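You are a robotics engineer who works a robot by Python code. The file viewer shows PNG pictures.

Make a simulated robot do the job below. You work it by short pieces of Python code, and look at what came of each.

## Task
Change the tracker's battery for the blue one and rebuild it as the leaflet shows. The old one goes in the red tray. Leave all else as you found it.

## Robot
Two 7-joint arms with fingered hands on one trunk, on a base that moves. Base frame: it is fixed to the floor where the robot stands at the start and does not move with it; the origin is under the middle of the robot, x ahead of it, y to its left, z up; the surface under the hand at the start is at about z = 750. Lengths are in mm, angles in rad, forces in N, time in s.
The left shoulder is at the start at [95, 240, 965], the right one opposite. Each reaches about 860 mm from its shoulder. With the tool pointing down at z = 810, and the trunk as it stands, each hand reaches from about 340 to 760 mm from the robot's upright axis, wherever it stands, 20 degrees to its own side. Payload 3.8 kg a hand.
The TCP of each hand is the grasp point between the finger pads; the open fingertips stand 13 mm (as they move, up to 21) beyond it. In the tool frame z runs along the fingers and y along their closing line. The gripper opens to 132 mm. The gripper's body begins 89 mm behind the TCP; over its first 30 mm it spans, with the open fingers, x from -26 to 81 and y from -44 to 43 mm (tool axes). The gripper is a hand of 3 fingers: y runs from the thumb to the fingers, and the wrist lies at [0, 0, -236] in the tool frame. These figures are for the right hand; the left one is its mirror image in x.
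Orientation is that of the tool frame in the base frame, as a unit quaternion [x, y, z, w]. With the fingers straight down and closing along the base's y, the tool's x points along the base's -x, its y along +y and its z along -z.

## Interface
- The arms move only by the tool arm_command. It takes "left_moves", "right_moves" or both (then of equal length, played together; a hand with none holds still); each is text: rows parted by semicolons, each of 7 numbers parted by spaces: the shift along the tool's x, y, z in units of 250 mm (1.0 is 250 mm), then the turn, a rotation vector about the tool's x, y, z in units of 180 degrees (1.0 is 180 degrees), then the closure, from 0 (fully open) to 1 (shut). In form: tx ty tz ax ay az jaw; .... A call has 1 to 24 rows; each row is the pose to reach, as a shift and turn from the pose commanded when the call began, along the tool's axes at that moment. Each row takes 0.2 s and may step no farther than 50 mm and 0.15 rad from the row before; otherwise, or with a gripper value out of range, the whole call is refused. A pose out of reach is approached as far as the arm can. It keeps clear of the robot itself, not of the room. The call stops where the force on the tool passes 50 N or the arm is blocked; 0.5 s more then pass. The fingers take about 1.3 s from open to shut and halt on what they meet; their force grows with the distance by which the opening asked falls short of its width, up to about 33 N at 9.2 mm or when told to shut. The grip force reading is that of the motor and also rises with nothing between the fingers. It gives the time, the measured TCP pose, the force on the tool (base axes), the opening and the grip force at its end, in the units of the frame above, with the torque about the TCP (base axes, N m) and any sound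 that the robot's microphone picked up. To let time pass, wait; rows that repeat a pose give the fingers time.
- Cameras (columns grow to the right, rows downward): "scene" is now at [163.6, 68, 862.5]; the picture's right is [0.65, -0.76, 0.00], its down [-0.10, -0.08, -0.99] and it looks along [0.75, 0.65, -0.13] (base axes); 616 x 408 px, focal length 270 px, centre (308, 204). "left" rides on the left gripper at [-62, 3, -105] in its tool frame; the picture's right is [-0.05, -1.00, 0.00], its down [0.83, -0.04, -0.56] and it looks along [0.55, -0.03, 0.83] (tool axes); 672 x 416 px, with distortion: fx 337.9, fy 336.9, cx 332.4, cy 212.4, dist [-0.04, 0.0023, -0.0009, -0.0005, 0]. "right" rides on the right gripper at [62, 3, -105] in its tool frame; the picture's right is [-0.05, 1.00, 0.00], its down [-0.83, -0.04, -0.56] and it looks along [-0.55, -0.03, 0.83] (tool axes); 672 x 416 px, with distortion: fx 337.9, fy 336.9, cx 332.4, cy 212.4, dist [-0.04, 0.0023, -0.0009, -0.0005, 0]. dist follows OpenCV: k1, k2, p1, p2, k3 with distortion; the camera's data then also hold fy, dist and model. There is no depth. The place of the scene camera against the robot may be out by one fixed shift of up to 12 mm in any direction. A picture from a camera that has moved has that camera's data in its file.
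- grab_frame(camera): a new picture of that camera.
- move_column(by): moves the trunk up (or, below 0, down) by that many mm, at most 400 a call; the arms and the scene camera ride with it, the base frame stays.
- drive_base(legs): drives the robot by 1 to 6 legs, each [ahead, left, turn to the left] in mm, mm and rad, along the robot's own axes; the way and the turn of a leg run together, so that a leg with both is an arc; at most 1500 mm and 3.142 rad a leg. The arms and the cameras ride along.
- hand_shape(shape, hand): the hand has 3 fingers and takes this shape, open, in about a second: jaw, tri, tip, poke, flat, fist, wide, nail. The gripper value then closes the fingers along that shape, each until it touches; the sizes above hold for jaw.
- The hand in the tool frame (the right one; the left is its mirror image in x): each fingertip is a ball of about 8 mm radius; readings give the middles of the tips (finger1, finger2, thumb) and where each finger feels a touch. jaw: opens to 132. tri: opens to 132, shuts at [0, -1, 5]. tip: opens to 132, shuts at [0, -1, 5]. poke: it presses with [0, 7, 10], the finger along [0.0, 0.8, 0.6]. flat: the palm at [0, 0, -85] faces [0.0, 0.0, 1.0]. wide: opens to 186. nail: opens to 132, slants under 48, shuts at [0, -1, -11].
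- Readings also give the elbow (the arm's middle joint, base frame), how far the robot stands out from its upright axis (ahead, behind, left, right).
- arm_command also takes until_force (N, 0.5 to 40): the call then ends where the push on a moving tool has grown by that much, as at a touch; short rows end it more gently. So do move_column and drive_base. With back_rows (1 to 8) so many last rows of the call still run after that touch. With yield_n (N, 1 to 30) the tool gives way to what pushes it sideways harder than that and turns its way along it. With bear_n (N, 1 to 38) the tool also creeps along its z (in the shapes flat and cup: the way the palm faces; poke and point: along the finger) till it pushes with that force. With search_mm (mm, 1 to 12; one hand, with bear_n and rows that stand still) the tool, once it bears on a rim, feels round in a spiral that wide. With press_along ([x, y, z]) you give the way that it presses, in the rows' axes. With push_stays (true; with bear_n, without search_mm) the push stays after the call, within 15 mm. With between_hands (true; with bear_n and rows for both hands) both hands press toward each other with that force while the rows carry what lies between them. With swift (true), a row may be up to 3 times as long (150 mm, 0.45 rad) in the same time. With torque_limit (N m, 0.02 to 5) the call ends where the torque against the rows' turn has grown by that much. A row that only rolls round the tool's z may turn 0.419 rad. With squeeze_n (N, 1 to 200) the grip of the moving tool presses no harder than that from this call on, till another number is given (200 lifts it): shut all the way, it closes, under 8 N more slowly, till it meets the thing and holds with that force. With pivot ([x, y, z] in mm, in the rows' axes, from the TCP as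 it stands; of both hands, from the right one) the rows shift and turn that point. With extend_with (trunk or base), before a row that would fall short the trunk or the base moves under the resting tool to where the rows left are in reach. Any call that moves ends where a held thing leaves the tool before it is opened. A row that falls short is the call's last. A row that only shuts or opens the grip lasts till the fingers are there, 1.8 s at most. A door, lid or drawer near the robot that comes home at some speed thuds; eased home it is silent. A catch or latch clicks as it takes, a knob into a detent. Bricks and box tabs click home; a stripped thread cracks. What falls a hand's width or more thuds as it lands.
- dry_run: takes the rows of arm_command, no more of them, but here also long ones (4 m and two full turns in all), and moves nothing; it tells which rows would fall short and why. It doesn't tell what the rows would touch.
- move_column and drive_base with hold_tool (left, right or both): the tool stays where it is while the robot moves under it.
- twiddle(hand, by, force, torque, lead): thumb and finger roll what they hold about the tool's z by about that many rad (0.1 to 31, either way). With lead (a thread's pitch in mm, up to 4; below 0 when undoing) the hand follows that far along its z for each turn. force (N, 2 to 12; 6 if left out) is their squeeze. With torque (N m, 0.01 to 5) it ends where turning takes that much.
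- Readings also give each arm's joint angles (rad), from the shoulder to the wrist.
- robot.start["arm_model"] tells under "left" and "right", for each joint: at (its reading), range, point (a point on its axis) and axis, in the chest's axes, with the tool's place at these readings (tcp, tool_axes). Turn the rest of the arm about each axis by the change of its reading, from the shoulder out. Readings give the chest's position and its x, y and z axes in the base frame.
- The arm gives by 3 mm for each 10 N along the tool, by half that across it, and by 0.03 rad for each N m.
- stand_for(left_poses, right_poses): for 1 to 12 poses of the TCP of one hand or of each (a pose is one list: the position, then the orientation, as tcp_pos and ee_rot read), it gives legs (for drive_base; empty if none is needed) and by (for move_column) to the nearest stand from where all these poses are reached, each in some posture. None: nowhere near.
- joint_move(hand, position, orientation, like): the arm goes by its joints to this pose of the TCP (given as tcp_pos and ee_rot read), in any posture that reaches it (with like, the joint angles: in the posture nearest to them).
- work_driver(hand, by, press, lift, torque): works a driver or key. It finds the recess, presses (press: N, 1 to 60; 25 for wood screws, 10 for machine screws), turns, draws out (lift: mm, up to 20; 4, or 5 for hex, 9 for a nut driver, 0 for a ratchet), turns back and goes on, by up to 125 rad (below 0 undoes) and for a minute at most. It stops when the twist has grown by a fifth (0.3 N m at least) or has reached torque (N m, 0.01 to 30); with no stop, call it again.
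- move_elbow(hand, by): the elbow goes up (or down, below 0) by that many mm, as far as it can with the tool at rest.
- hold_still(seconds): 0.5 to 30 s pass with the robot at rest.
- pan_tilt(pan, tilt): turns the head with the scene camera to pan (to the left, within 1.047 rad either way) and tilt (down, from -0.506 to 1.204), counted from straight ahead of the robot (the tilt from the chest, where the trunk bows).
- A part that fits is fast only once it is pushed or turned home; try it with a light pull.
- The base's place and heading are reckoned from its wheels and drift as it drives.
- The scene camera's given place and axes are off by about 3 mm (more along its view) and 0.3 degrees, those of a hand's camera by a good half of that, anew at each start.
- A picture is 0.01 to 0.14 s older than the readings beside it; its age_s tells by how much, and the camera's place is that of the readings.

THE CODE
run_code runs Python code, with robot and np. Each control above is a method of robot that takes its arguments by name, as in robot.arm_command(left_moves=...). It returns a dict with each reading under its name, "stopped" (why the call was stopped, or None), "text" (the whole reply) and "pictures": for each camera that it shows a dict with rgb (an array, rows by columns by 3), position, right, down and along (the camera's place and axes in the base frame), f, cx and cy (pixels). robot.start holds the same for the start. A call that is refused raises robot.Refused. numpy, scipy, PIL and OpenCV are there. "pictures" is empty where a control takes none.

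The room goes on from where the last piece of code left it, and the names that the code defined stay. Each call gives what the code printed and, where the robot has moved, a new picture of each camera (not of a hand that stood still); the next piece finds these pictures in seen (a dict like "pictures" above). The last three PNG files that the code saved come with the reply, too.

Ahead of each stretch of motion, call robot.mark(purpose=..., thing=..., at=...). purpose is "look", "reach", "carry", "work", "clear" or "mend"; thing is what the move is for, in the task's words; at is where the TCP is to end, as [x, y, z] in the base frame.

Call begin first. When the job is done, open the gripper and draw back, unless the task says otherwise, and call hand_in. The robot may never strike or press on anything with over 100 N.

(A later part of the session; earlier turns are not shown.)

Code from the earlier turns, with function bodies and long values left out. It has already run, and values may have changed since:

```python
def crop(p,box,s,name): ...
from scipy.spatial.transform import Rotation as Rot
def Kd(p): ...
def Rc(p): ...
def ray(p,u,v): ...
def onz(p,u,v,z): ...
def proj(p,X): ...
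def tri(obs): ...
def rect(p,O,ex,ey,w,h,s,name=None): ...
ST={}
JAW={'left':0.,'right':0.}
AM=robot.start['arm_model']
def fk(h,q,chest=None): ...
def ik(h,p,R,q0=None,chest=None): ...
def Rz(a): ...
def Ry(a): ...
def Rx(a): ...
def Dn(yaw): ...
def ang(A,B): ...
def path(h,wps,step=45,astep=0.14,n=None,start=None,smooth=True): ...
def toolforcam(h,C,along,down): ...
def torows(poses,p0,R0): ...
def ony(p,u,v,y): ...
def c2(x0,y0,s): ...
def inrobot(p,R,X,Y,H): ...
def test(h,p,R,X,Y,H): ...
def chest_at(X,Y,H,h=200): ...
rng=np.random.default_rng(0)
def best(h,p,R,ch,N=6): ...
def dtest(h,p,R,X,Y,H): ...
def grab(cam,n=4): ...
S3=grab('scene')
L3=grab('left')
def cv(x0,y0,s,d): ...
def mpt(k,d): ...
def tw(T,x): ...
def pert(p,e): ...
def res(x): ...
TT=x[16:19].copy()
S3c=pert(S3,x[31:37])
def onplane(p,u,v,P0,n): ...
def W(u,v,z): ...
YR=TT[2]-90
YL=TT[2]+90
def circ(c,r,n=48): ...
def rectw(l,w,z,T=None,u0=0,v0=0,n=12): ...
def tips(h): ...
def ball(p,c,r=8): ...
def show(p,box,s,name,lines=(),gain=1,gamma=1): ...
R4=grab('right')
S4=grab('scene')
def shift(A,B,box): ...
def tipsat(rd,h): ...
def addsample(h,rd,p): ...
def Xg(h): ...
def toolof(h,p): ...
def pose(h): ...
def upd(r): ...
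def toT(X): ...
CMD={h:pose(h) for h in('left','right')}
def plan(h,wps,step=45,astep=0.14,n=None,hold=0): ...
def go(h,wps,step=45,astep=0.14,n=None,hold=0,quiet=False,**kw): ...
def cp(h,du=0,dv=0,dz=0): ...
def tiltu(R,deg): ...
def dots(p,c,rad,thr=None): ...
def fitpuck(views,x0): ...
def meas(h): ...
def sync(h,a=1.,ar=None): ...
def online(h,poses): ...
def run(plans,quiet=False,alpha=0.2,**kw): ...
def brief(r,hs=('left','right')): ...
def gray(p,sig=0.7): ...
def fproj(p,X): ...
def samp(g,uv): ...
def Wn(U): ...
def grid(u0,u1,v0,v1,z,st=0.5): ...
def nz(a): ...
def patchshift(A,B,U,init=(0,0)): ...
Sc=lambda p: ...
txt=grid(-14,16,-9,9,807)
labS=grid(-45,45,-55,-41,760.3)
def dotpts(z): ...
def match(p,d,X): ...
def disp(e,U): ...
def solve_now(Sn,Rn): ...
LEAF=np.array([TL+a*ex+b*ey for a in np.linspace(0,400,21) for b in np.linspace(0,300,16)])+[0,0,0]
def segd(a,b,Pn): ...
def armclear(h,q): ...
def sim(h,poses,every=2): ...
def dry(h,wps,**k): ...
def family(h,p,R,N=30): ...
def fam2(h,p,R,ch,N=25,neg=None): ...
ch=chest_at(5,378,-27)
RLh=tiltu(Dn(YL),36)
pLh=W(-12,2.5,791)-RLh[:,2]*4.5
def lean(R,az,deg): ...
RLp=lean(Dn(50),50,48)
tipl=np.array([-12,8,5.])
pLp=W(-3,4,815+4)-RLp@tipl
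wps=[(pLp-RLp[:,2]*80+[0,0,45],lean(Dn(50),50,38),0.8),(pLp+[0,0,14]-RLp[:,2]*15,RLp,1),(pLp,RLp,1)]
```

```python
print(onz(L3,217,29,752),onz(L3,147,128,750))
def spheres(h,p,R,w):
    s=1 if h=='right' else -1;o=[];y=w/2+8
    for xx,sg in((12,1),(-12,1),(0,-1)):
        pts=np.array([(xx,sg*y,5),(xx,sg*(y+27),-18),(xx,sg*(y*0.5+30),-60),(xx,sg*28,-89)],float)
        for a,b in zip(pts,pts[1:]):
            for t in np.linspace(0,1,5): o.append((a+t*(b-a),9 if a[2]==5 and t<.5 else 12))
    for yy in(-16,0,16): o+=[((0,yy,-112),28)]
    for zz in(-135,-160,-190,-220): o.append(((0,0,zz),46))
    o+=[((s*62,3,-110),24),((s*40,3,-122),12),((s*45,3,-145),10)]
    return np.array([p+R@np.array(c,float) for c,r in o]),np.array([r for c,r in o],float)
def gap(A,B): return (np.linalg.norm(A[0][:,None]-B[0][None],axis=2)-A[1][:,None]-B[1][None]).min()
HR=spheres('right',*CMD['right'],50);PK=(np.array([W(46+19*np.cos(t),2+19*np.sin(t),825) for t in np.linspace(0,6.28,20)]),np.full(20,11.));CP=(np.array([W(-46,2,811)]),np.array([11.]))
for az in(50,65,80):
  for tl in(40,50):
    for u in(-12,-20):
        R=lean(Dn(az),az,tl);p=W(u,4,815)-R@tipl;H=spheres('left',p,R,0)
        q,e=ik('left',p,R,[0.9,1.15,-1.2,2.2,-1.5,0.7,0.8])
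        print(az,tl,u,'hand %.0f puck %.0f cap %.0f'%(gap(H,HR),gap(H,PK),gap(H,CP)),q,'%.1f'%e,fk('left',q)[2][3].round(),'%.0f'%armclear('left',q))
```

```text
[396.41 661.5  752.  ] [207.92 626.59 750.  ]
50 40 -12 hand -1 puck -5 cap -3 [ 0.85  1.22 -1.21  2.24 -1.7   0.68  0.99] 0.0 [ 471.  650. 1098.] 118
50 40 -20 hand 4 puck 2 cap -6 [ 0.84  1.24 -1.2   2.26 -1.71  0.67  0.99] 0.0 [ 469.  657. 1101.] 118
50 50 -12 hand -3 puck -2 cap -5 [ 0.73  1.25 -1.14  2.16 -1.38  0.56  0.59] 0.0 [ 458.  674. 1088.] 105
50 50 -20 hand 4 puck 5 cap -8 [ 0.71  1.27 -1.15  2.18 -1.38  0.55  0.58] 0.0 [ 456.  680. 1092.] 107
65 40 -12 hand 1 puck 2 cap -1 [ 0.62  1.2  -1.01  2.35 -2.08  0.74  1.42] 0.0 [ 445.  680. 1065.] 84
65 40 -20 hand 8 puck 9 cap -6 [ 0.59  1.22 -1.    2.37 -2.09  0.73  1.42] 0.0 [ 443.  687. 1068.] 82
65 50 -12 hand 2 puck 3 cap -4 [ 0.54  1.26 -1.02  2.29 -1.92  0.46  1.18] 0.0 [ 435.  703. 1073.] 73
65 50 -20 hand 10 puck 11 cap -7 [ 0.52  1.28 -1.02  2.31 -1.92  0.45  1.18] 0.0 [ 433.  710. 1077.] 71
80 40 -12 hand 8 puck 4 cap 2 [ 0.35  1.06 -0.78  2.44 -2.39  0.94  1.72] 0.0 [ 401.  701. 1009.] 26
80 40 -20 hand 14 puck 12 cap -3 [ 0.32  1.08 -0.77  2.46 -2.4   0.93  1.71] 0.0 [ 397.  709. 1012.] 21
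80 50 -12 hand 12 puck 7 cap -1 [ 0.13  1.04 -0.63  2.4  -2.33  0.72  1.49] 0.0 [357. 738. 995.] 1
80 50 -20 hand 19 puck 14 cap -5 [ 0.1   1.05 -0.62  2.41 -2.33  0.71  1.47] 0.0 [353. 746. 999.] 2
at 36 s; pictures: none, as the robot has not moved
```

```python
LEAF=LEAF+[-3,13,0]
COV=np.array([W(u,v,807) for u in np.linspace(-65,65,27) for v in np.linspace(-29,29,13)])
res_=[]
for az in(20,35,50,65):
  for tl in(30,40,50):
    for roll in(-90,-60,-30,0,30,60,90):
        R=lean(Dn(az+roll),az,tl)
        T3=np.array([(12,8,5),(-12,8,5),(0,-9,4.)]);low=T3[np.argmin((T3@R.T)[:,2])]
        for u in(-4,-12,-20):
          for v in(-8,2,12):
            p=W(u,v,815)-R@low;H=spheres('left',p,R,0)
            cg=(np.linalg.norm(H[0][:,None]-COV[None],axis=2).min(1)-H[1]).min()
            g=(gap(H,HR),gap(H,PK),gap(H,CP));res_.append((min(g)+0.3*u+min(cg+1.5,0)*2,az,tl,roll,u,v,np.round(g),round(cg,1),p,R))
res_.sort(key=lambda a:-a[0]);seenk=set()
for a in res_:
    if a[1:4] in seenk: continue
    seenk.add(a[1:4]);q,e=ik('left',a[8],a[9],[0.95,1.15,-1.25,2.2,-1.5,0.7,0.8-np.radians(a[3])*-1])
    print(a[1:8],q,'%.1f'%e,fk('left',q)[2][3].round(),'%.0f'%armclear('left',q))
    if len(seenk)>11:break
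```

```text
(65, 40, 30, -20, -8, array([8., 9., 6.]), np.float64(-0.8)) [ 0.6   1.2  -1.02  2.37 -2.12  0.73  1.97] 0.0 [ 443.  683. 1064.] 84
(35, 40, 60, -4, 12, array([3., 5., 8.]), np.float64(-2.6)) [ 0.94  1.18 -1.25  2.11 -1.41  0.8   1.6 ] 0.0 [ 480.  629. 1102.] 133
(65, 50, 30, -12, -8, array([12.,  3.,  9.]), np.float64(-0.6)) [ 0.53  1.24 -1.04  2.29 -1.97  0.47  1.74] 0.0 [ 434.  701. 1067.] 76
(20, 40, 60, -4, 12, array([3., 9., 5.]), np.float64(-2.6)) [ 0.98  1.1  -1.22  1.98 -1.28  1.01  1.32] 0.0 [ 485.  600. 1092.] 138
(20, 40, 90, -12, 12, array([7., 7., 7.]), np.float64(-3.6)) [ 0.98  1.1  -1.22  2.   -1.28  1.01  1.85] 0.0 [ 484.  603. 1093.] 138
(20, 40, -60, -4, 12, array([ 6., 10.,  2.]), np.float64(-2.5)) [ 0.99  1.1  -1.22  2.   -1.28  1.01 -0.76] 0.0 [ 485.  601. 1094.] 140
(50, 40, 30, -20, -8, array([5., 7., 4.]), np.float64(-0.8)) [ 0.86  1.23 -1.25  2.26 -1.74  0.65  1.55] 0.0 [ 472.  650. 1100.] 124
(35, 50, 60, -4, 2, array([ 9.,  8., 10.]), np.float64(-5.7)) [ 0.78  1.16 -1.12  2.03 -1.2   0.81  1.34] 0.0 [ 464.  647. 1074.] 105
(50, 50, 30, -12, 12, array([1., 3., 5.]), np.float64(-0.4)) [ 0.73  1.26 -1.15  2.12 -1.3   0.57  1.03] 0.0 [ 458.  674. 1091.] 109
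(35, 40, -90, -20, 12, array([9., 9., 8.]), np.float64(-3.9)) [ 0.94  1.19 -1.24  2.1  -1.39  0.81 -1.04] 0.0 [ 479.  631. 1104.] 134
(65, 50, 60, -12, 12, array([13.,  8.,  9.]), np.float64(-5.1)) [ 0.54  1.29 -1.06  2.3  -1.93  0.42  2.23] 0.0 [ 435.  708. 1080.] 79
(50, 40, 60, -4, 12, array([ 1.,  1., 12.]), np.float64(-2.7)) [ 0.88  1.24 -1.26  2.23 -1.69  0.64  2.02] 0.0 [ 473.  651. 1106.] 128
at 36 s; pictures: none, as the robot has not moved
```

```python
RLp=lean(Dn(28-90),28,36)
pLp=W(-14,0,815)-RLp@[0,8,5.]
H=spheres('left',pLp,RLp,0);print(gap(H,HR),gap(H,PK),gap(H,CP),(np.linalg.norm(H[0][:,None]-COV[None],axis=2).min(1)-H[1]).min(),toT(pLp))
pre=pLp+[0,0,14]-RLp[:,2]*30
wps=[(pLp-RLp[:,2]*130+[0,20,40],lean(Dn(-35),28,28),0.8),(pre,RLp,1)]
pl=plan('left',wps);print([round(gap(spheres('left',p,R,132*(1-j)),HR)) for p,R,j in pl])
sim('left',plan('left',wps+[(pLp,)]))
if dry('left',wps+[(pLp,)]):
    robot.mark(purpose="reach",thing="tracker's cover",at=pLp.tolist())
    r=go('left',wps);print(r['left_elbow'],armclear('left',r['left_joint angles']))
```

```text
-6.289975813377687 11.257702964691621 -0.8539178734897312 -2.6177745018240834 [-13.35  -3.47 823.75]
[313, 278, 243, 210, 178, 148, 120, 95, 72, 53, 33, 19, -7, -28, -21]
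0 [-211.  270. 1134.] e0.0 [ 0.96  2.26 -0.63  2.06 -0.91  1.53  0.16] elbow [ 307.  774. 1358.] leaflet 222
2 [-180.  234. 1102.] e0.0 [ 0.99  2.19 -0.67  2.17 -0.9   1.42  0.02] elbow [ 324.  774. 1345.] leaflet 219
4 [-148.  197. 1071.] e0.0 [ 0.99  2.08 -0.69  2.25 -0.91  1.33 -0.12] elbow [ 353.  768. 1324.] leaflet 230
6 [-117.  160. 1039.] e0.0 [ 0.98  1.92 -0.7   2.3  -0.97  1.28 -0.23] elbow [ 393.  753. 1290.] leaflet 238
8 [ -86.  123. 1008.] e0.0 [ 0.98  1.71 -0.73  2.3  -1.06  1.27 -0.34] elbow [ 435.  725. 1243.] leaflet 211
10 [-54.  87. 977.] e0.0 [ 0.99  1.48 -0.79  2.26 -1.16  1.28 -0.49] elbow [ 467.  684. 1191.] leaflet 181
12 [-34.  51. 924.] e0.0 [ 0.92  1.31 -0.86  2.24 -1.3   1.2  -0.71] elbow [ 477.  658. 1139.] leaflet 150
14 [-17.  15. 864.] e0.0 [ 0.83  1.15 -0.94  2.16 -1.44  1.12 -0.99] elbow [ 472.  635. 1085.] leaflet 117
15 [-13.  -3. 824.] e0.0 [ 0.79  1.07 -1.01  2.12 -1.55  1.08 -0.99] elbow [ 466.  623. 1057.] leaflet 102
every row is in reach
left cmd [-16.58  13.86 862.02] meas-cmd [-2.08  1.19 -2.03] deg 0.36
t=39.7
 left p=[311.3 276.4 860. ] uvz=[-18.67  15.06 859.99] z=[0.104, -0.582, -0.806] yaw=-62.08 Fuvz=[ 1.66  2.94 -2.2 ] Tuvz=[-0.19  0.13  0.01] w=0.0 ff=17.0 q=[ 0.81  1.14 -0.92  2.15 -1.44  1.14 -1.01] tips=[[-11.9, 5.7, 5.8], [12.4, 5.4, 7.0], [-0.4, -4.5, 4.3]]
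  | left_touch: [-, -, [4.2, -46.6, -52.8]]
  | right_touch: [[14.1, 31.8, 6.1], [-8.8, 30.2, 12.5], [1.8, -25.3, -3.4]]
  | heard: pop
[469.2, 639.3, 1079.8] 111.40868706887859
at 40 s; pictures: scene, left
```

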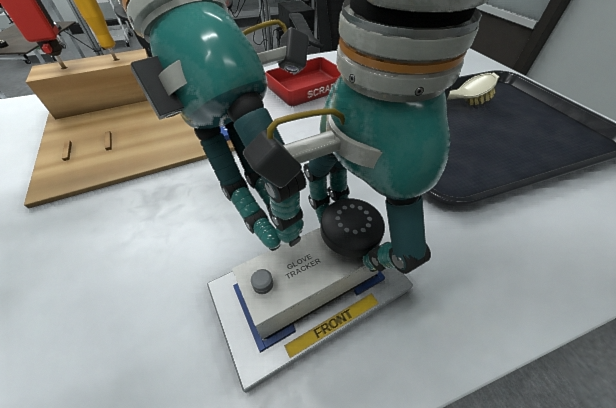

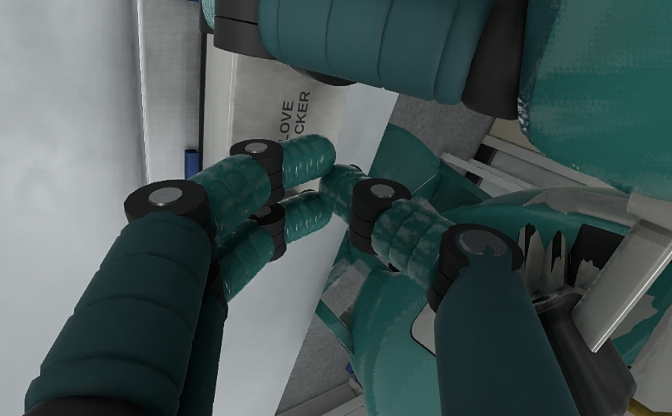

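```python
brief(r,('right',));print(toT(CMD['right'][0]))
Sx=grab('scene');Rx_=grab('right')
show(Sx,(220,120,440,370),4.5,'a.png',gamma=0.7);show(Rx_,(0,0,672,416),2,'b.png',gamma=0.7)
print(fitpuck([(Sc(Sx),dots(Sx,(355,218),21))],[48,2,835,0,0,0]));print(fitpuck([(S3c,dots(S3,(354,222),22))],[48,2,835,0,0,0]))
print(patchshift(S3c,Sc(Sx),txt),patchshift(S3c,Sc(Sx),grid(-58,-35,-12,12,817)),patchshift(S3c,Sc(Sx),labS))
```

```text
t=39.7
 right p=[317.4 210.8 823.7] uvz=[ 45.74   1.18 823.71] z=[0.002, 0.014, -1.0] yaw=-71.94 Fuvz=[-0.89 -3.18  1.1 ] Tuvz=[ 0.4  -0.13  0.28] w=45.8 ff=15.0 q=[ 1.53  0.34 -1.51  1.75  1.33 -1.35  0.77] tips=[[12.3, 30.9, 5.4], [-11.8, 30.8, 5.0], [-0.2, -29.2, 3.6]]
  | left_touch: [-, -, [4.2, -46.6, -52.8]]
  | right_touch: [[14.1, 31.8, 6.1], [-8.8, 30.2, 12.5], [1.8, -25.3, -3.4]]
  | heard: pop
[ 45.69   0.94 822.79]
(array([ 47.48,   3.51, 839.47,   1.87,  -0.5 ,  -0.18]), np.float64(0.04465782434986483))
(array([ 48.54,   1.96, 833.97,   0.5 ,   0.01,   0.04]), np.float64(0.0304022543778693))
(array([-0.88, -0.63]), np.float32(0.29514074), array([310.4 , 261.65])) (array([-0.74, -0.73]), np.float32(0.049843222), array([262.11, 280.49])) (array([0.06, 0.04]), np.float32(0.047791656), array([333.35, 325.19]))
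at 40 s; pictures: a.png, b.png
```

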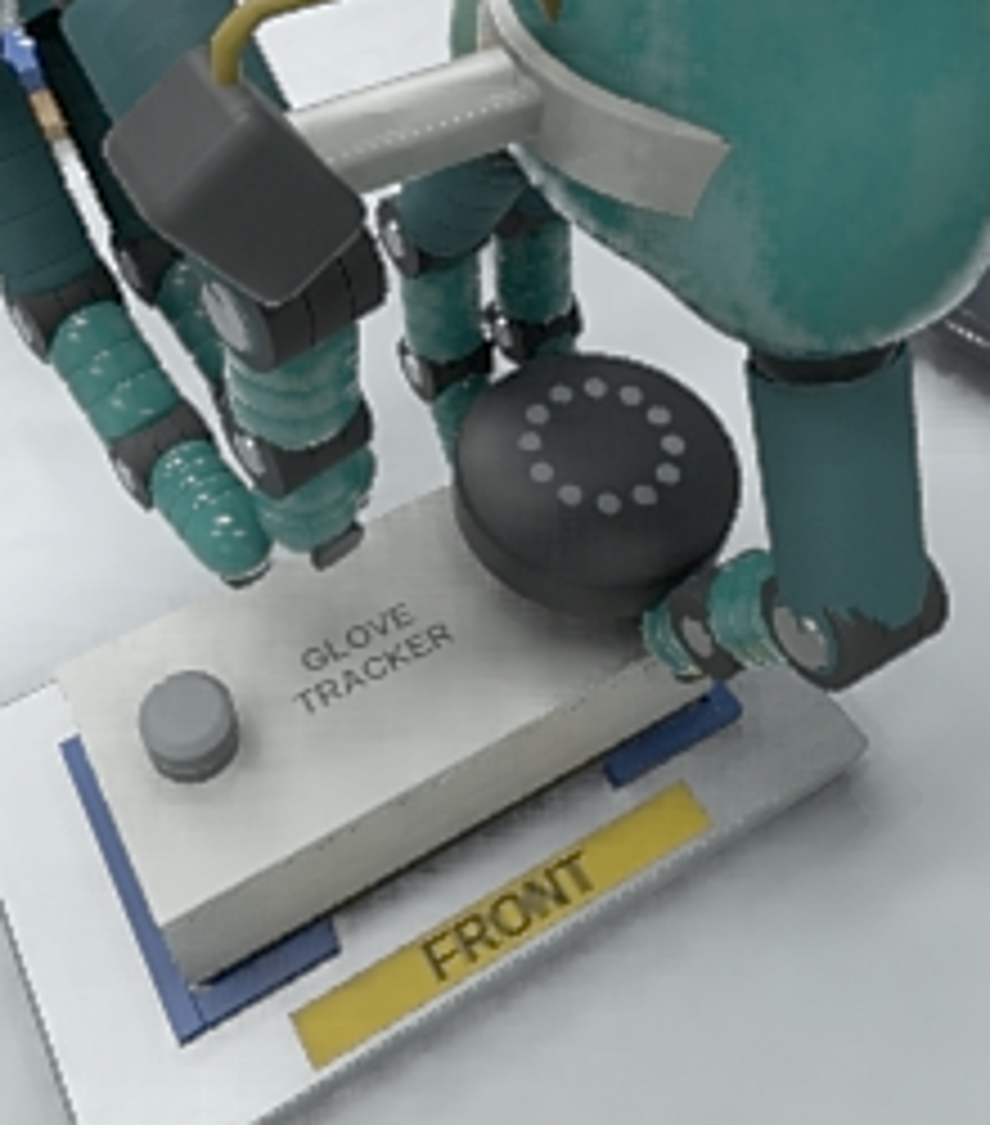

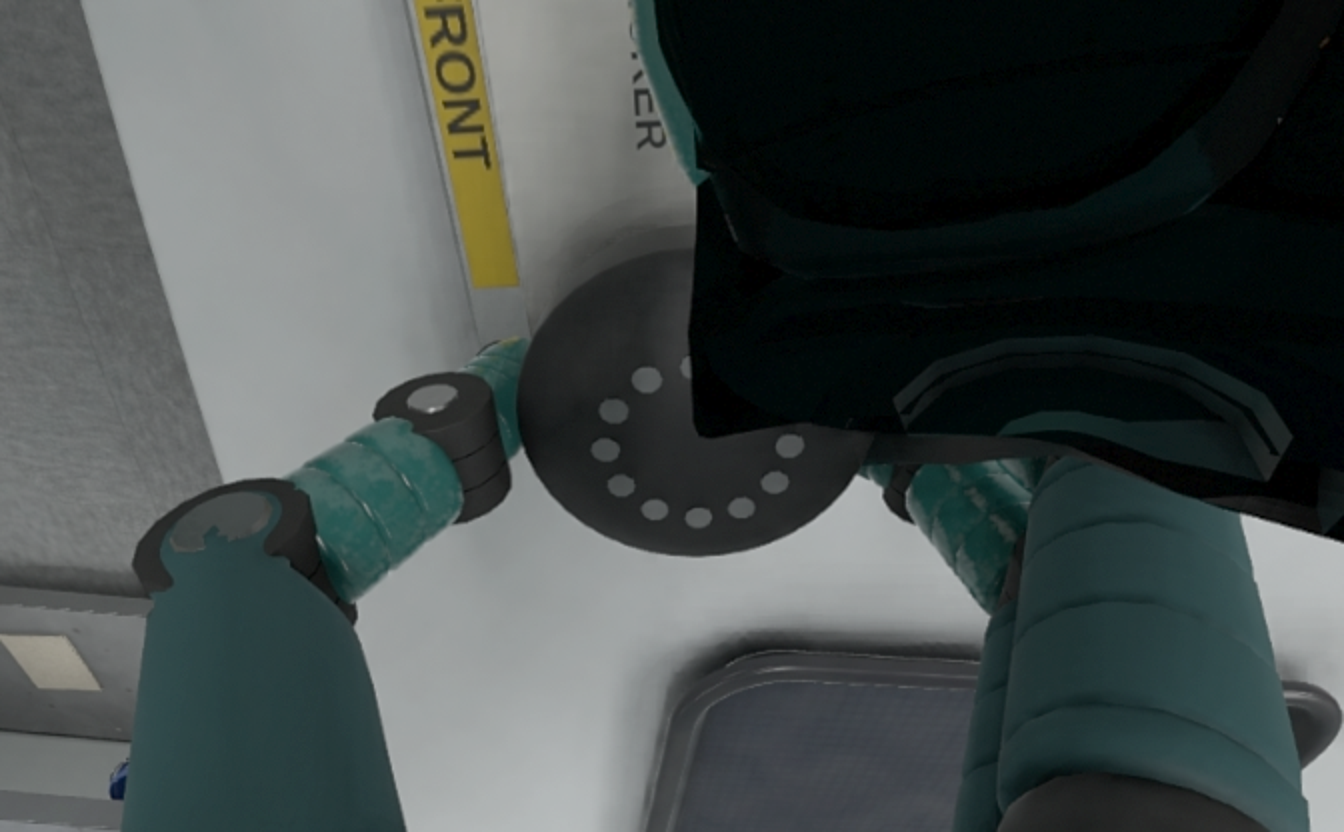

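```python
def WID(h,j): return max(0,132*(1-j))
def clear(plans,w={},lim=5):
    N=max(len(v) for v in plans.values());g=[]
    for i in range(N):
        Hs=[]
        for h in('left','right'):
            p,R,j=plans[h][min(i,len(plans[h])-1)] if h in plans else (*CMD[h],JAW[h])
            Hs.append(spheres(h,p,R,max(w.get(h,0),WID(h,j))))
        g.append(round(gap(*Hs)))
    print('gaps',g);return min(g)>=lim,g
wps=[(cp('left',-8,28,-2),None,1),(W(-85,85,890),lean(Dn(-30),28,18),0.8),(W(-120,70,900),Dn(10),0.68)]
pl=plan('left',wps);ok,g=clear({'left':pl},{'right':46});sim('left',pl)
if all(b>=a for a,b in zip([-21]+g,g[:3])) and dry('left',wps):
    robot.mark(purpose="mend",thing="left hand clear of the right hand",at=W(-120,70,900).tolist())
    r=go('left',wps);brief(r,('right',));print(r['left_elbow'])
```

```text
gaps [4, 7, 11, 18, 26, 30, 30, 32, 34, 37, 41]
0 [-29.  45. 862.] e0.0 [ 0.79  1.21 -0.89  2.14 -1.4   1.15 -1.05] elbow [ 468.  656. 1094.] leaflet 117
2 [-54.  63. 875.] e0.0 [ 0.81  1.32 -0.89  2.27 -1.48  1.17 -0.71] elbow [ 466.  675. 1125.] leaflet 136
4 [-80.  82. 888.] e0.0 [ 0.84  1.41 -0.89  2.36 -1.53  1.23 -0.4 ] elbow [ 464.  687. 1151.] leaflet 153
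6 [-95.  81. 893.] e0.0 [ 0.86  1.42 -0.89  2.47 -1.64  1.3  -0.01] elbow [ 465.  687. 1158.] leaflet 158
8 [-108.   75.  896.] e7.6 [ 0.47  0.91 -0.31  2.5  -1.83  2.    0.24] elbow [416. 652. 992.] leaflet 33
10 [-120.   70.  900.] e21.1 [ 0.63  0.97 -0.5   2.5  -1.79  2.    0.62] elbow [ 445.  634. 1022.] leaflet 69
left hand would fall short: row 9, 10, 11 (row 9: joint 4 at its end (1 is at the shoulder); short by 6.0 mm and 0.122 rad; another posture of the arm reaches the last pose; with extend_with the robot looks for a place from which the rows are in reach)
at 40 s; pictures: scene
```

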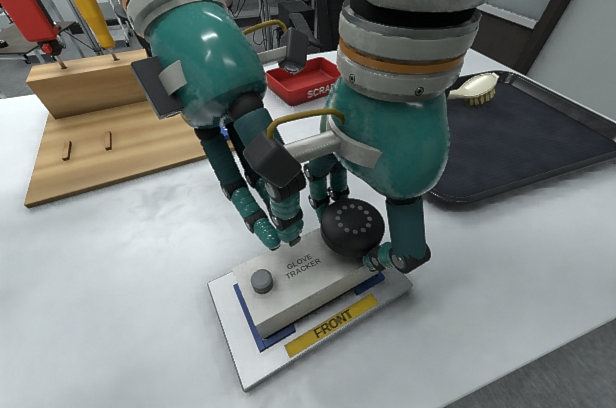

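```python
wps=[(cp('left',-8,28,-2),None,1),(W(-62,80,868),lean(Dn(-25),28,24),0.68)]
pl=plan('left',wps);ok,g=clear({'left':pl},{'right':46});sim('left',pl)
if min(g)>0 and dry('left',wps):
    robot.mark(purpose="mend",thing="left hand clear of the right hand",at=W(-62,80,868).tolist())
    r=go('left',wps);brief(r,('right',));print(r['left_elbow'])
```

```text
gaps [4, 6, 8, 11, 16, 22]
0 [-27.  44. 860.] e0.0 [ 0.78  1.2  -0.9   2.13 -1.39  1.15 -1.06] elbow [ 467.  654. 1091.] leaflet 115
2 [-41.  58. 863.] e0.0 [ 0.79  1.27 -0.9   2.19 -1.44  1.15 -0.77] elbow [ 467.  666. 1109.] leaflet 126
4 [-55.  73. 866.] e0.0 [ 0.81  1.32 -0.91  2.23 -1.48  1.17 -0.49] elbow [ 467.  674. 1125.] leaflet 136
5 [-62.  80. 868.] e0.0 [ 0.82  1.34 -0.92  2.25 -1.49  1.19 -0.36] elbow [ 467.  677. 1131.] leaflet 140
every row is in reach
left cmd [-62.  80. 868.] meas-cmd [-1.21  0.33  0.47] deg 0.15
t=41.5
 left p=[360.2 338.5 868.5] uvz=[-63.21  80.33 868.47] z=[0.073, -0.401, -0.913] yaw=-27.41 Fuvz=[-0.22 -0.04 -0.3 ] Tuvz=[ 0.04 -0.02  0.  ] w=41.2 ff=0.0 q=[ 0.83  1.35 -0.94  2.26 -1.49  1.18 -0.36] tips=[[-12.0, 29.9, 6.9], [11.1, 29.2, 6.3], [0.1, -29.5, 4.3]]
  | right_touch: [[12.8, 31.0, 5.7], [-9.8, 31.1, 12.4], [1.1, -24.9, -3.3]]
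t=41.5
 right p=[316.7 210.7 823. ] uvz=[ 45.62   0.52 822.98] z=[-0.002, 0.0, -1.0] yaw=-72.28 Fuvz=[-0.23  0.6  -1.  ] Tuvz=[ 0.05 -0.01  0.14] w=45.9 ff=15.6 q=[ 1.53  0.33 -1.51  1.73  1.35 -1.36  0.76] tips=[[12.3, 30.9, 5.4], [-11.8, 30.8, 5.0], [0.3, -27.7, 3.2]]
  | right_touch: [[12.8, 31.0, 5.7], [-9.8, 31.1, 12.4], [1.1, -24.9, -3.3]]
[466.8, 677.4, 1135.0]
at 41 s; pictures: scene, left
```

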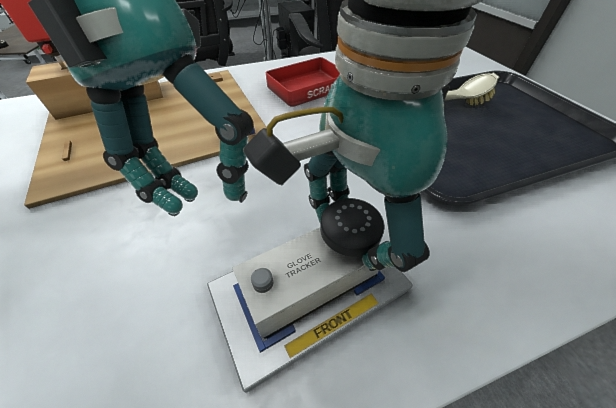

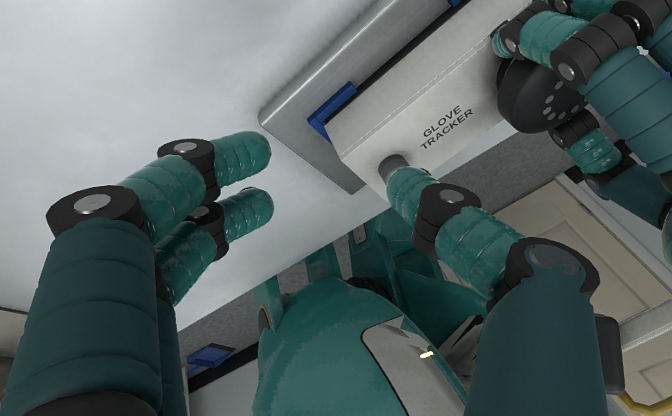

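```python
robot.mark(purpose="carry",thing="tracker's black puck",at=W(110,110,765).tolist())
r=go('right',[(cp('right',dz=4.5),)],step=2.5,hold=1,until_force=5)
Sx=grab('scene');Lx=grab('left')
print(fitpuck([(Sc(Sx),dots(Sx,(355,215),21))],[48,2,840,0,0,0]))
print(patchshift(S3c,Sc(Sx),txt),patchshift(S3c,Sc(Sx),grid(-58,-35,-12,12,817)),patchshift(S3c,Sc(Sx),labS))
show(Lx,(380,0,672,190),4,'a.png',gamma=0.6)
```

```text
right cmd [ 45.69   0.94 827.29] meas-cmd [-0.67  0.54 -0.24] deg 0.31
t=42.2
 right p=[317.4 211.6 827.1] uvz=[ 45.02   1.47 827.05] z=[-0.0, 0.001, -1.0] yaw=-72.36 Fuvz=[-1.64 -0.22 -3.5 ] Tuvz=[ 0.02 -0.03  0.1 ] w=45.9 ff=15.1 q=[ 1.53  0.33 -1.5   1.73  1.36 -1.36  0.77] tips=[[12.3, 30.9, 5.4], [-11.8, 30.8, 5.0], [0.3, -27.7, 3.2]]
  | right_touch: [[12.9, 32.4, 6.2], [-9.9, 31.3, 11.9], [0.5, -24.4, -3.3]]
(array([ 47.27,   4.81, 842.95,   1.05,  -0.58,  -0.47]), np.float64(0.056257366289762654))
(array([-1.34, -2.81]), np.float32(0.24466011), array([310.46, 261.86])) (array([-2.08, -3.16]), np.float32(0.02267068), array([262.26, 280.69])) (array([0.02, 0.08]), np.float32(0.048430905), array([333.38, 325.32]))
at 42 s; pictures: scene, right, a.png
```

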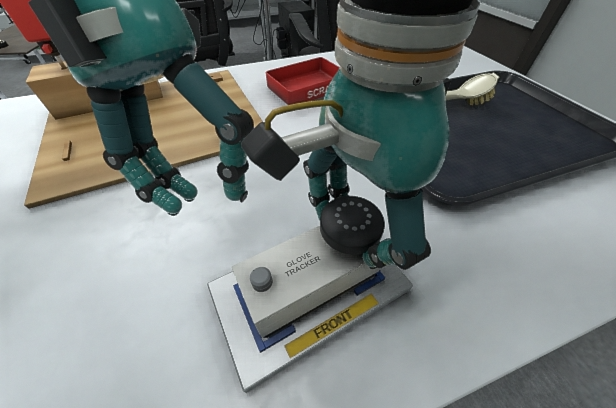

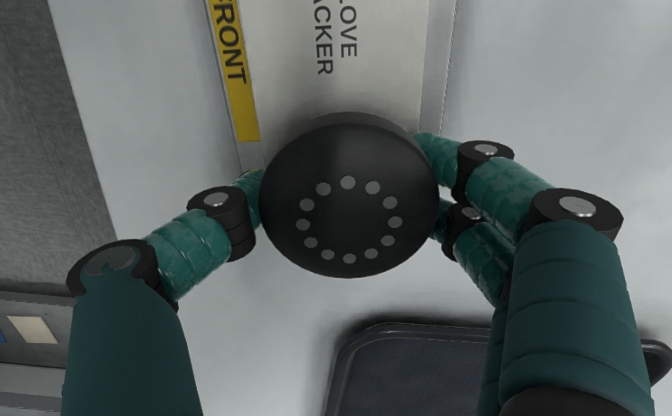

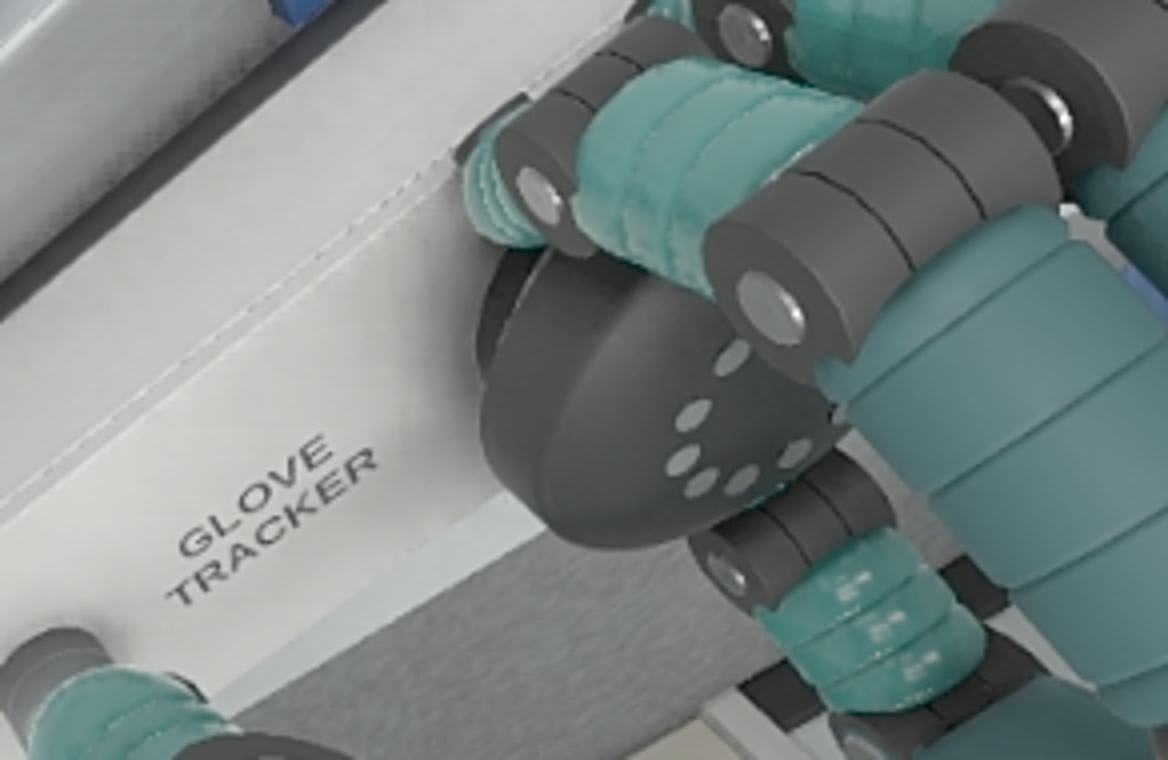

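```python
robot.mark(purpose="work",thing="tracker's black puck",at=cp('right',dz=0).tolist())
r=go('right',[(cp('right',dz=-4),)],step=2,until_force=5,quiet=True)
r=go('right',[(None,)],hold=2,squeeze_n=3)
r=go('right',[(cp('right',dz=4.5),)],step=2.5,hold=2,until_force=5)
Sx=grab('scene');Lx=grab('left')
print(fitpuck([(Sc(Sx),dots(Sx,(355,215),21))],[48,2,840,0,0,0]))
print(patchshift(S3c,Sc(Sx),txt),patchshift(S3c,Sc(Sx),grid(-58,-35,-12,12,817)),patchshift(S3c,Sc(Sx),labS))
show(Lx,(380,0,672,190),4,'a.png',gamma=0.6)
```

```text
right cmd [ 45.69   1.14 823.31] meas-cmd [ 0.36  0.77 -0.71] deg 0.07
t=44.0
 right p=[318.1 210.7 822.6] uvz=[ 46.05   1.91 822.61] z=[-0.001, -0.001, -1.0] yaw=-72.55 Fuvz=[-1.03  0.36 -0.73] Tuvz=[ 0.03 -0.01  0.04] w=46.2 ff=3.2 q=[ 1.53  0.33 -1.51  1.73  1.35 -1.36  0.76] tips=[[12.3, 30.9, 5.4], [-11.8, 30.8, 5.0], [-0.8, -30.7, 4.5]]
  | right_touch: [[12.7, 30.8, -0.1], [-12.1, 29.4, 12.5], [0.8, -25.3, -3.1]]
right cmd [ 45.76   1.29 827.67] meas-cmd [ 0.48 -0.93  1.18] deg 0.09
t=44.9
 right p=[316.7 210.1 828.9] uvz=[ 46.24   0.36 828.86] z=[-0.001, -0.001, -1.0] yaw=-72.62 Fuvz=[-0.16 -0.02 -0.09] Tuvz=[-0.03 -0.03  0.03] w=42.6 ff=3.0 q=[ 1.53  0.34 -1.5   1.74  1.36 -1.37  0.77] tips=[[13.2, 31.3, 6.7], [-11.0, 28.5, 4.9], [0.4, -29.3, 3.7]]
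  | right_touch: [[10.2, 29.8, -3.0], [-8.5, 28.8, -2.6], [1.1, -24.7, -2.7]]
(array([ 48.88,   3.71, 843.78,   3.88,   0.59,  -1.35]), np.float64(0.031177986894785417))
(array([ 0.11, -0.07]), np.float32(0.21903402), array([310.37, 261.81])) (array([ 0.04, -0.3 ]), np.float32(0.018570043), array([262.16, 280.64])) (array([0.  , 0.07]), np.float32(0.043154527), array([333.29, 325.26]))
at 45 s; pictures: scene, right, a.png
```

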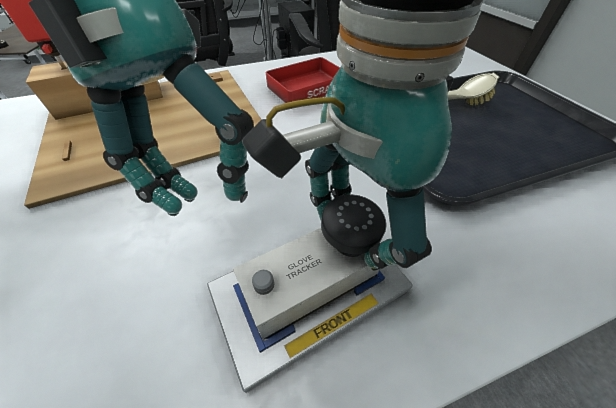

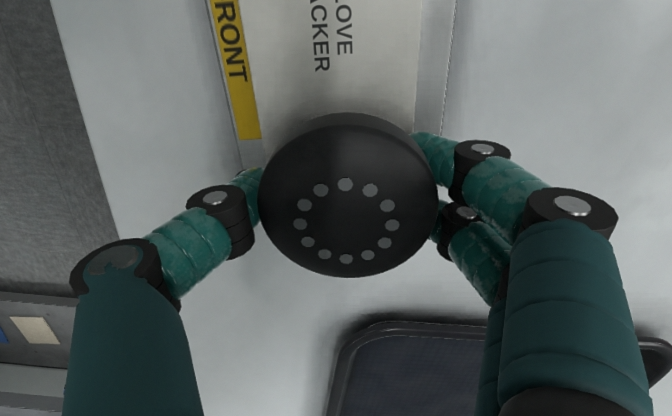

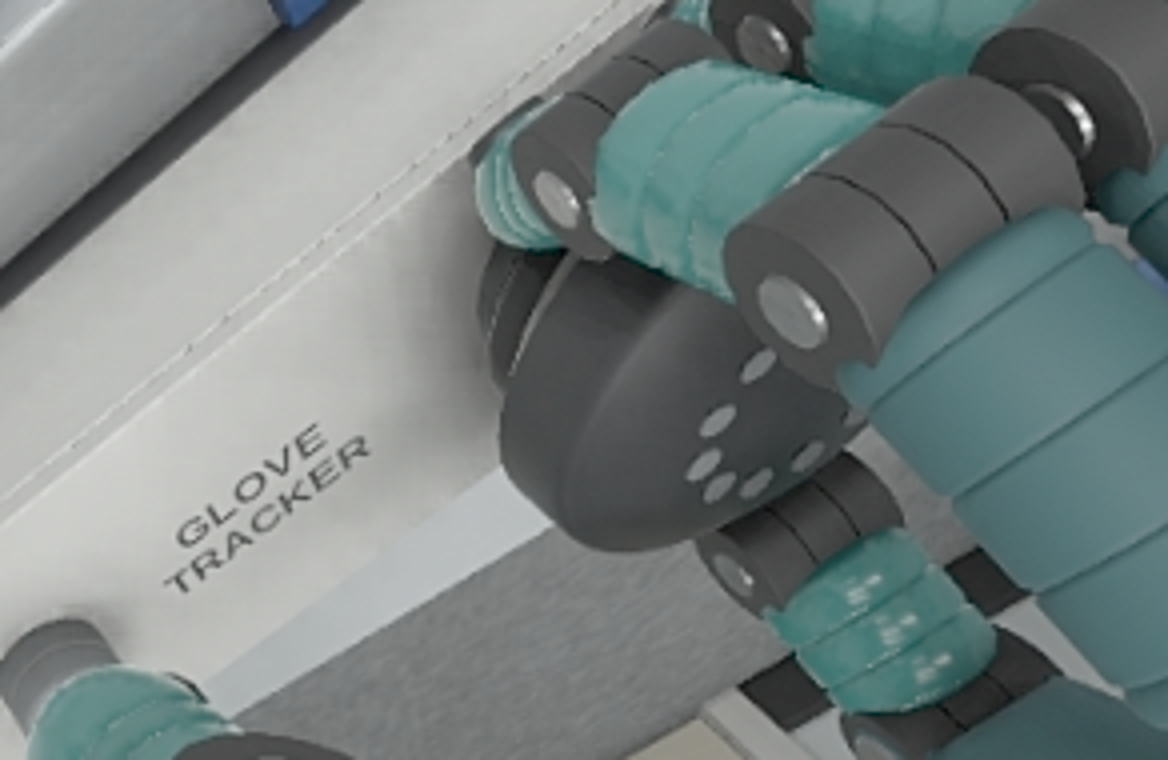

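```python
robot.mark(purpose="carry",thing="tracker's black puck",at=W(110,110,765).tolist())
r=go('right',[(cp('right',dz=12),),(W(70,35,862),)],step=12,squeeze_n=5)
Sx=grab('scene');Lx=grab('left')
show(Lx,(330,0,672,200),4,'a.png',gamma=0.6);show(Sx,(240,130,420,310),6,'b.png',gamma=0.6)
```

```text
right cmd [ 70.  35. 862.] meas-cmd [ 0.13 -1.28  1.17] deg 0.08
t=46.3
 right p=[355.7 197.3 863.2] uvz=[ 70.13  33.72 863.17] z=[-0.002, -0.002, -1.0] yaw=-72.61 Fuvz=[ 0.38 -0.12 -0.8 ] Tuvz=[-0.01  0.03 -0.01] w=41.9 ff=5.2 q=[ 1.59  0.32 -1.43  1.6   1.45 -1.42  0.64] tips=[[12.4, 30.0, 5.4], [-11.0, 28.5, 4.9], [-0.1, -28.1, 4.5]]
  | right_touch: [[10.8, 27.9, -1.0], [-8.6, 27.2, -0.4], [1.2, -24.9, -3.1]]
at 46 s; pictures: scene, right, a.png, b.png
```

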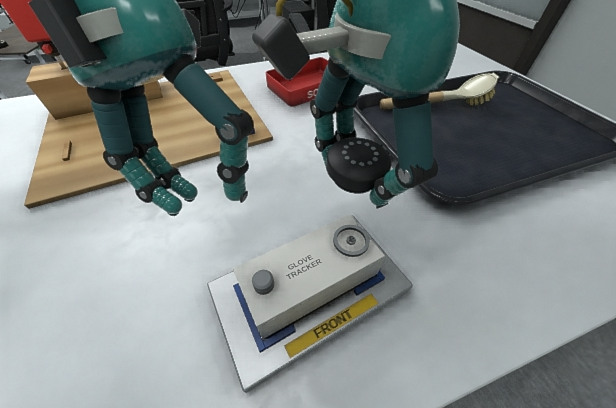

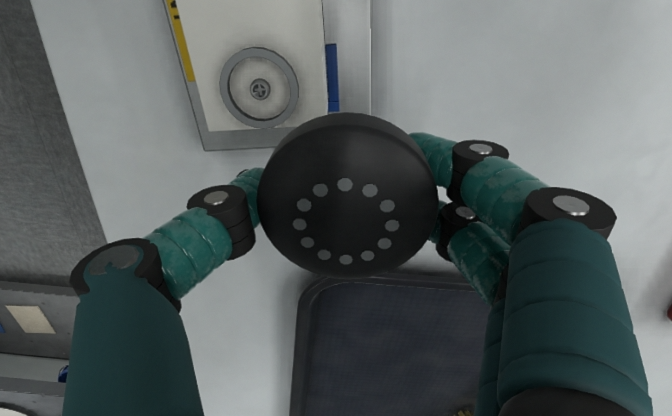

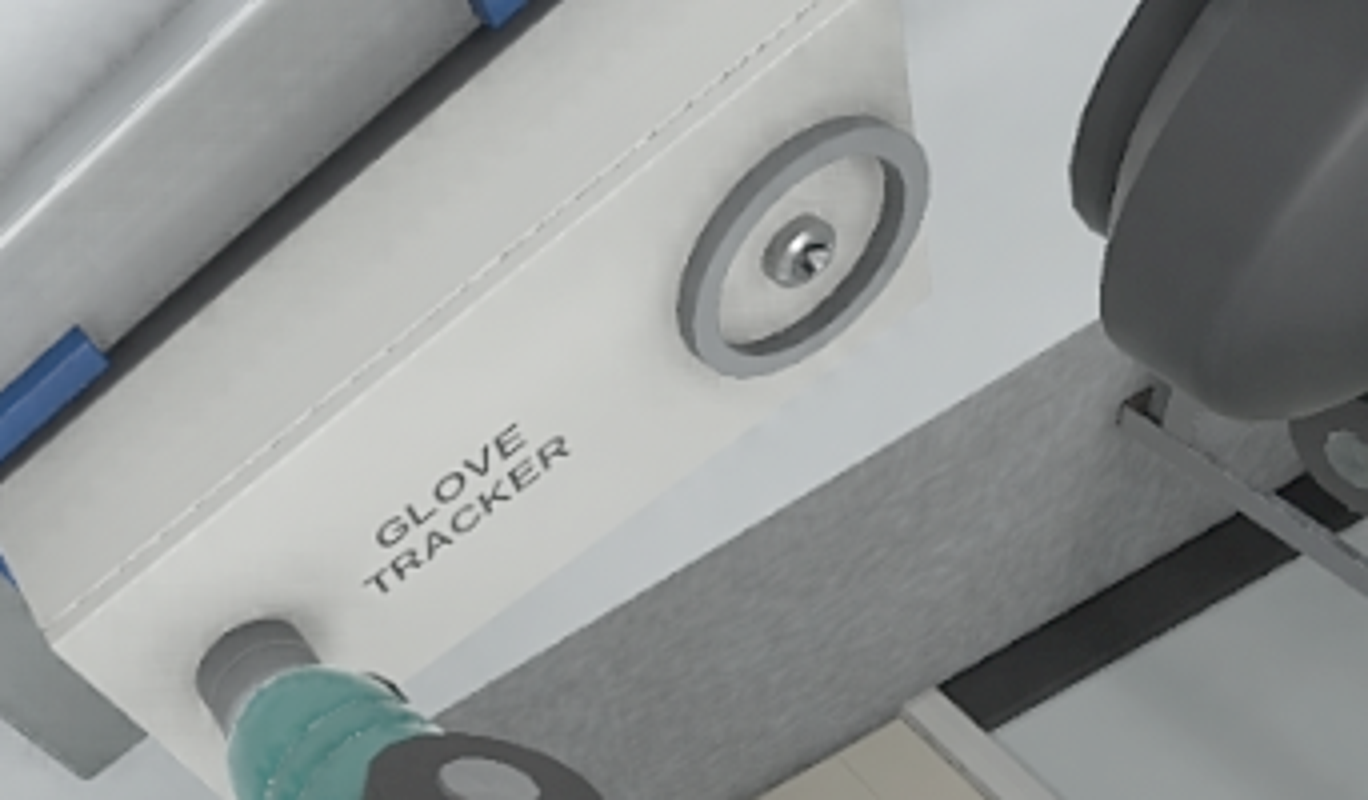

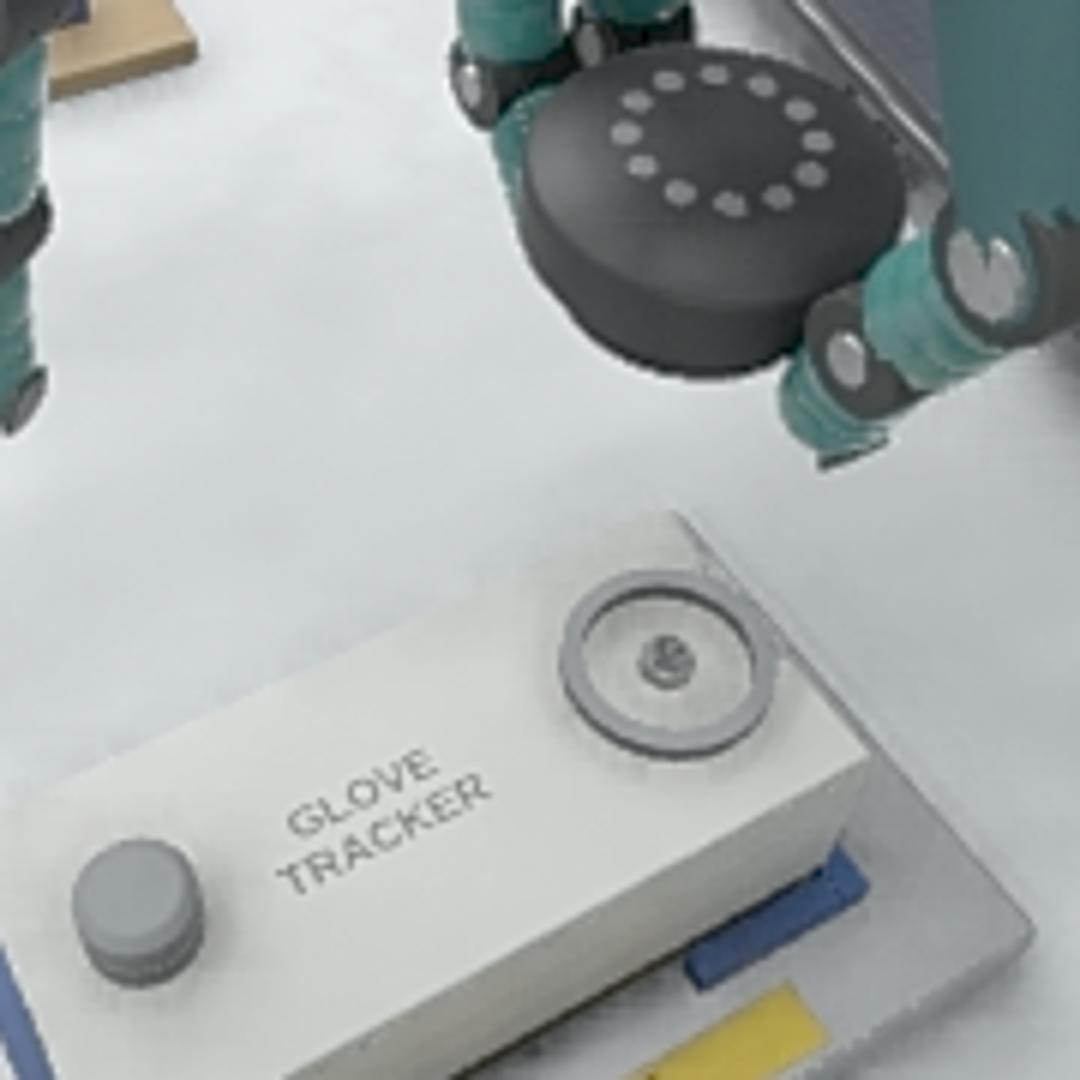

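```python
Rring=grab('right');Sring=Sx;Lring=Lx;CMDring=CMD['right']
robot.mark(purpose="carry",thing="tracker's black puck",at=W(110,110,764).tolist())
r=go('right',[(W(100,95,835),),(W(110,110,800),),(W(110,110,772),)],step=25,quiet=True)
r=go('right',[(W(110,110,759),)],step=3,until_force=2.5)
```

```text
right cmd [109.89 110.02 763.53] meas-cmd [ 0.73 -0.16  0.02] deg 0.17
t=49.5
 right p=[440.5 181.5 763.6] uvz=[110.62 109.86 763.55] z=[-0.002, 0.001, -1.0] yaw=-72.62 Fuvz=[0.13 0.07 0.9 ] Tuvz=[0.02 0.03 0.03] w=42.1 ff=5.1 q=[ 1.49  0.04 -1.49  0.94  1.42 -1.27  0.26] tips=[[12.4, 30.0, 5.4], [-11.0, 28.5, 4.9], [-0.1, -28.1, 4.5]]
  | right_touch: [[9.9, 28.6, 3.7], [-9.0, 25.9, 0.5], [0.9, -25.1, -2.6]]
  | stopped in row 5 (right hand): the force on the tool changed by as much as was asked; the commanded pose now lies on the row's line, as far along as the tool got
at 49 s; pictures: scene, right
```

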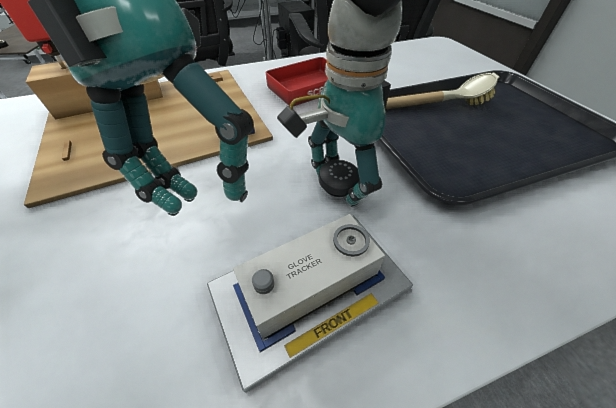

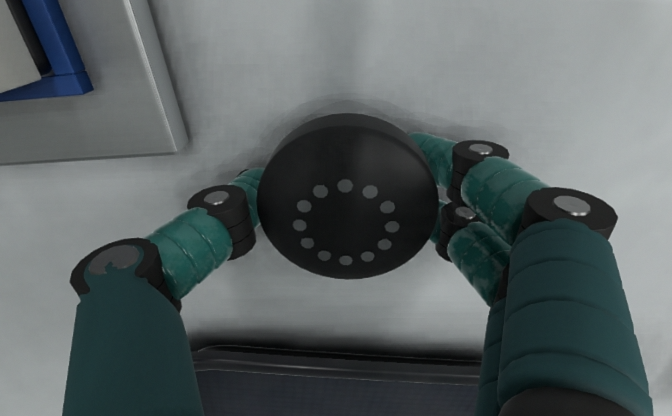

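```python
azu=TT[2]-90
RRh=lean(Dn(YR),azu,35);pRh=W(8,2,790)-RRh[:,2]*4.5
YC=25
wR=[(cp('right',dz=0.8),None,0.42)]
wR2=[(W(110,110,805),None,0.42),(W(95,65,838),lean(Dn(YR),azu,12),0.38),(W(45,4,835),lean(Dn(YR),azu,30),0.36),(pRh,RRh,0.40)]
wL=[(W(-47,12,848),lean(Dn(YC),17,6),0.68)]
wL2=[(W(-47,2,820),Dn(YC),0.68)]
sv=dict(CMD),dict(JAW)
CMD['right']=(wR[0][0],CMD['right'][1]);JAW['right']=0.42
pR=plan('right',wR2);pLl=plan('left',wL,n=len(pR))
ok,g=clear({'right':pR,'left':pLl},lim=8)
print('final',gap(spheres('right',pRh,RRh,58),spheres('left',W(-47,2,820),Dn(YC),40)),gap(spheres('right',pRh,RRh,58),spheres('left',W(-47,2,850),Dn(YC),20)))
CMD.update(sv[0]);JAW.update(sv[1])
sim('left',plan('left',wL+wL2));sim('right',pR,3)
ok=ok and dry('left',wL+wL2) and dry('right',wR2)
print(ok)
```

```text
gaps [53, 47, 46, 42, 34, 4, -2]
final 3.493314066969937 -3.334085163637212
0 [-60.  71. 865.] e0.0 [ 0.85  1.32 -0.95  2.3  -1.57  1.2  -0.14] elbow [ 470.  669. 1129.] leaflet 140
2 [-56.  52. 860.] e0.0 [ 0.89  1.23 -0.99  2.37 -1.73  1.28  0.29] elbow [ 477.  645. 1112.] leaflet 134
4 [-52.  33. 854.] e0.0 [ 0.93  1.11 -1.03  2.4  -1.85  1.42  0.69] elbow [ 482.  610. 1090.] leaflet 133
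6 [-47.  14. 849.] e0.0 [ 0.98  0.96 -1.08  2.39 -1.91  1.57  1.06] elbow [ 482.  567. 1068.] leaflet 141
7 [-47.   2. 820.] e0.0 [ 0.98  0.84 -1.19  2.38 -2.08  1.67  1.18] elbow [ 473.  536. 1042.] leaflet 146
0 [109. 108. 807.] e0.0 [ 1.55  0.1  -1.45  1.04  1.45 -1.33  0.3 ] elbow [ 186.   39. 1116.] leaflet 483
3 [ 62.  24. 836.] e0.0 [ 1.38  0.4  -1.3   1.46  1.68 -1.33  0.29] elbow [ 124.  -50. 1091.] leaflet 440
5 [ 11.   2. 794.] e0.0 [ 1.22  0.38 -1.3   1.46  1.73 -1.25  0.22] elbow [ 102.  -45. 1042.] leaflet 391
False
at 49 s; pictures: none, as the robot has not moved
```

```python
a=c2(240,130,6);p0,R0=CMDring
for n,s_,r_ in[('small',a(847,355),(214,198)),('big',a(985,268),(107,260)),('fsmall',a(468,80),(481,150))]:
    X,e=tri([(Sc(Sring),*s_),(Rring,*r_)]);print(n,R0.T@(X-p0),e)
a=c2(280,110,5)
for n,s_,r_ in[('small',a(695,630),(151,202)),('big',a(820,465),(72,271)),('fsmall',a(128,140),(542,152))]:
    X,e=tri([(Sc(S4),*s_),(R4,*r_)]);print(n,R0.T@(X-W(46.4,0,885)),e)
```

```text
small [  7.5  -39.2  -14.39] [array([-0.9,  0.6]), array([-0.3,  2.7])]
big [  9.4  -56.64 -45.13] [array([-0.7,  0.7]), array([-0.3,  2.7])]
fsmall [16.82 45.49 -8.67] [array([-1.3,  0.4]), array([-1.8,  4. ])]
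small [  6.81 -61.13 -13.87] [array([ 0.1, -0. ]), array([ 0. , -0.1])]
big [  8.52 -64.96 -48.09] [array([-0.4,  0.4]), array([-0.1,  1. ])]
fsmall [14.67 64.55 -8.81] [array([-0.3,  0.1]), array([-0.4,  0.9])]
at 49 s; pictures: none, as the robot has not moved
```

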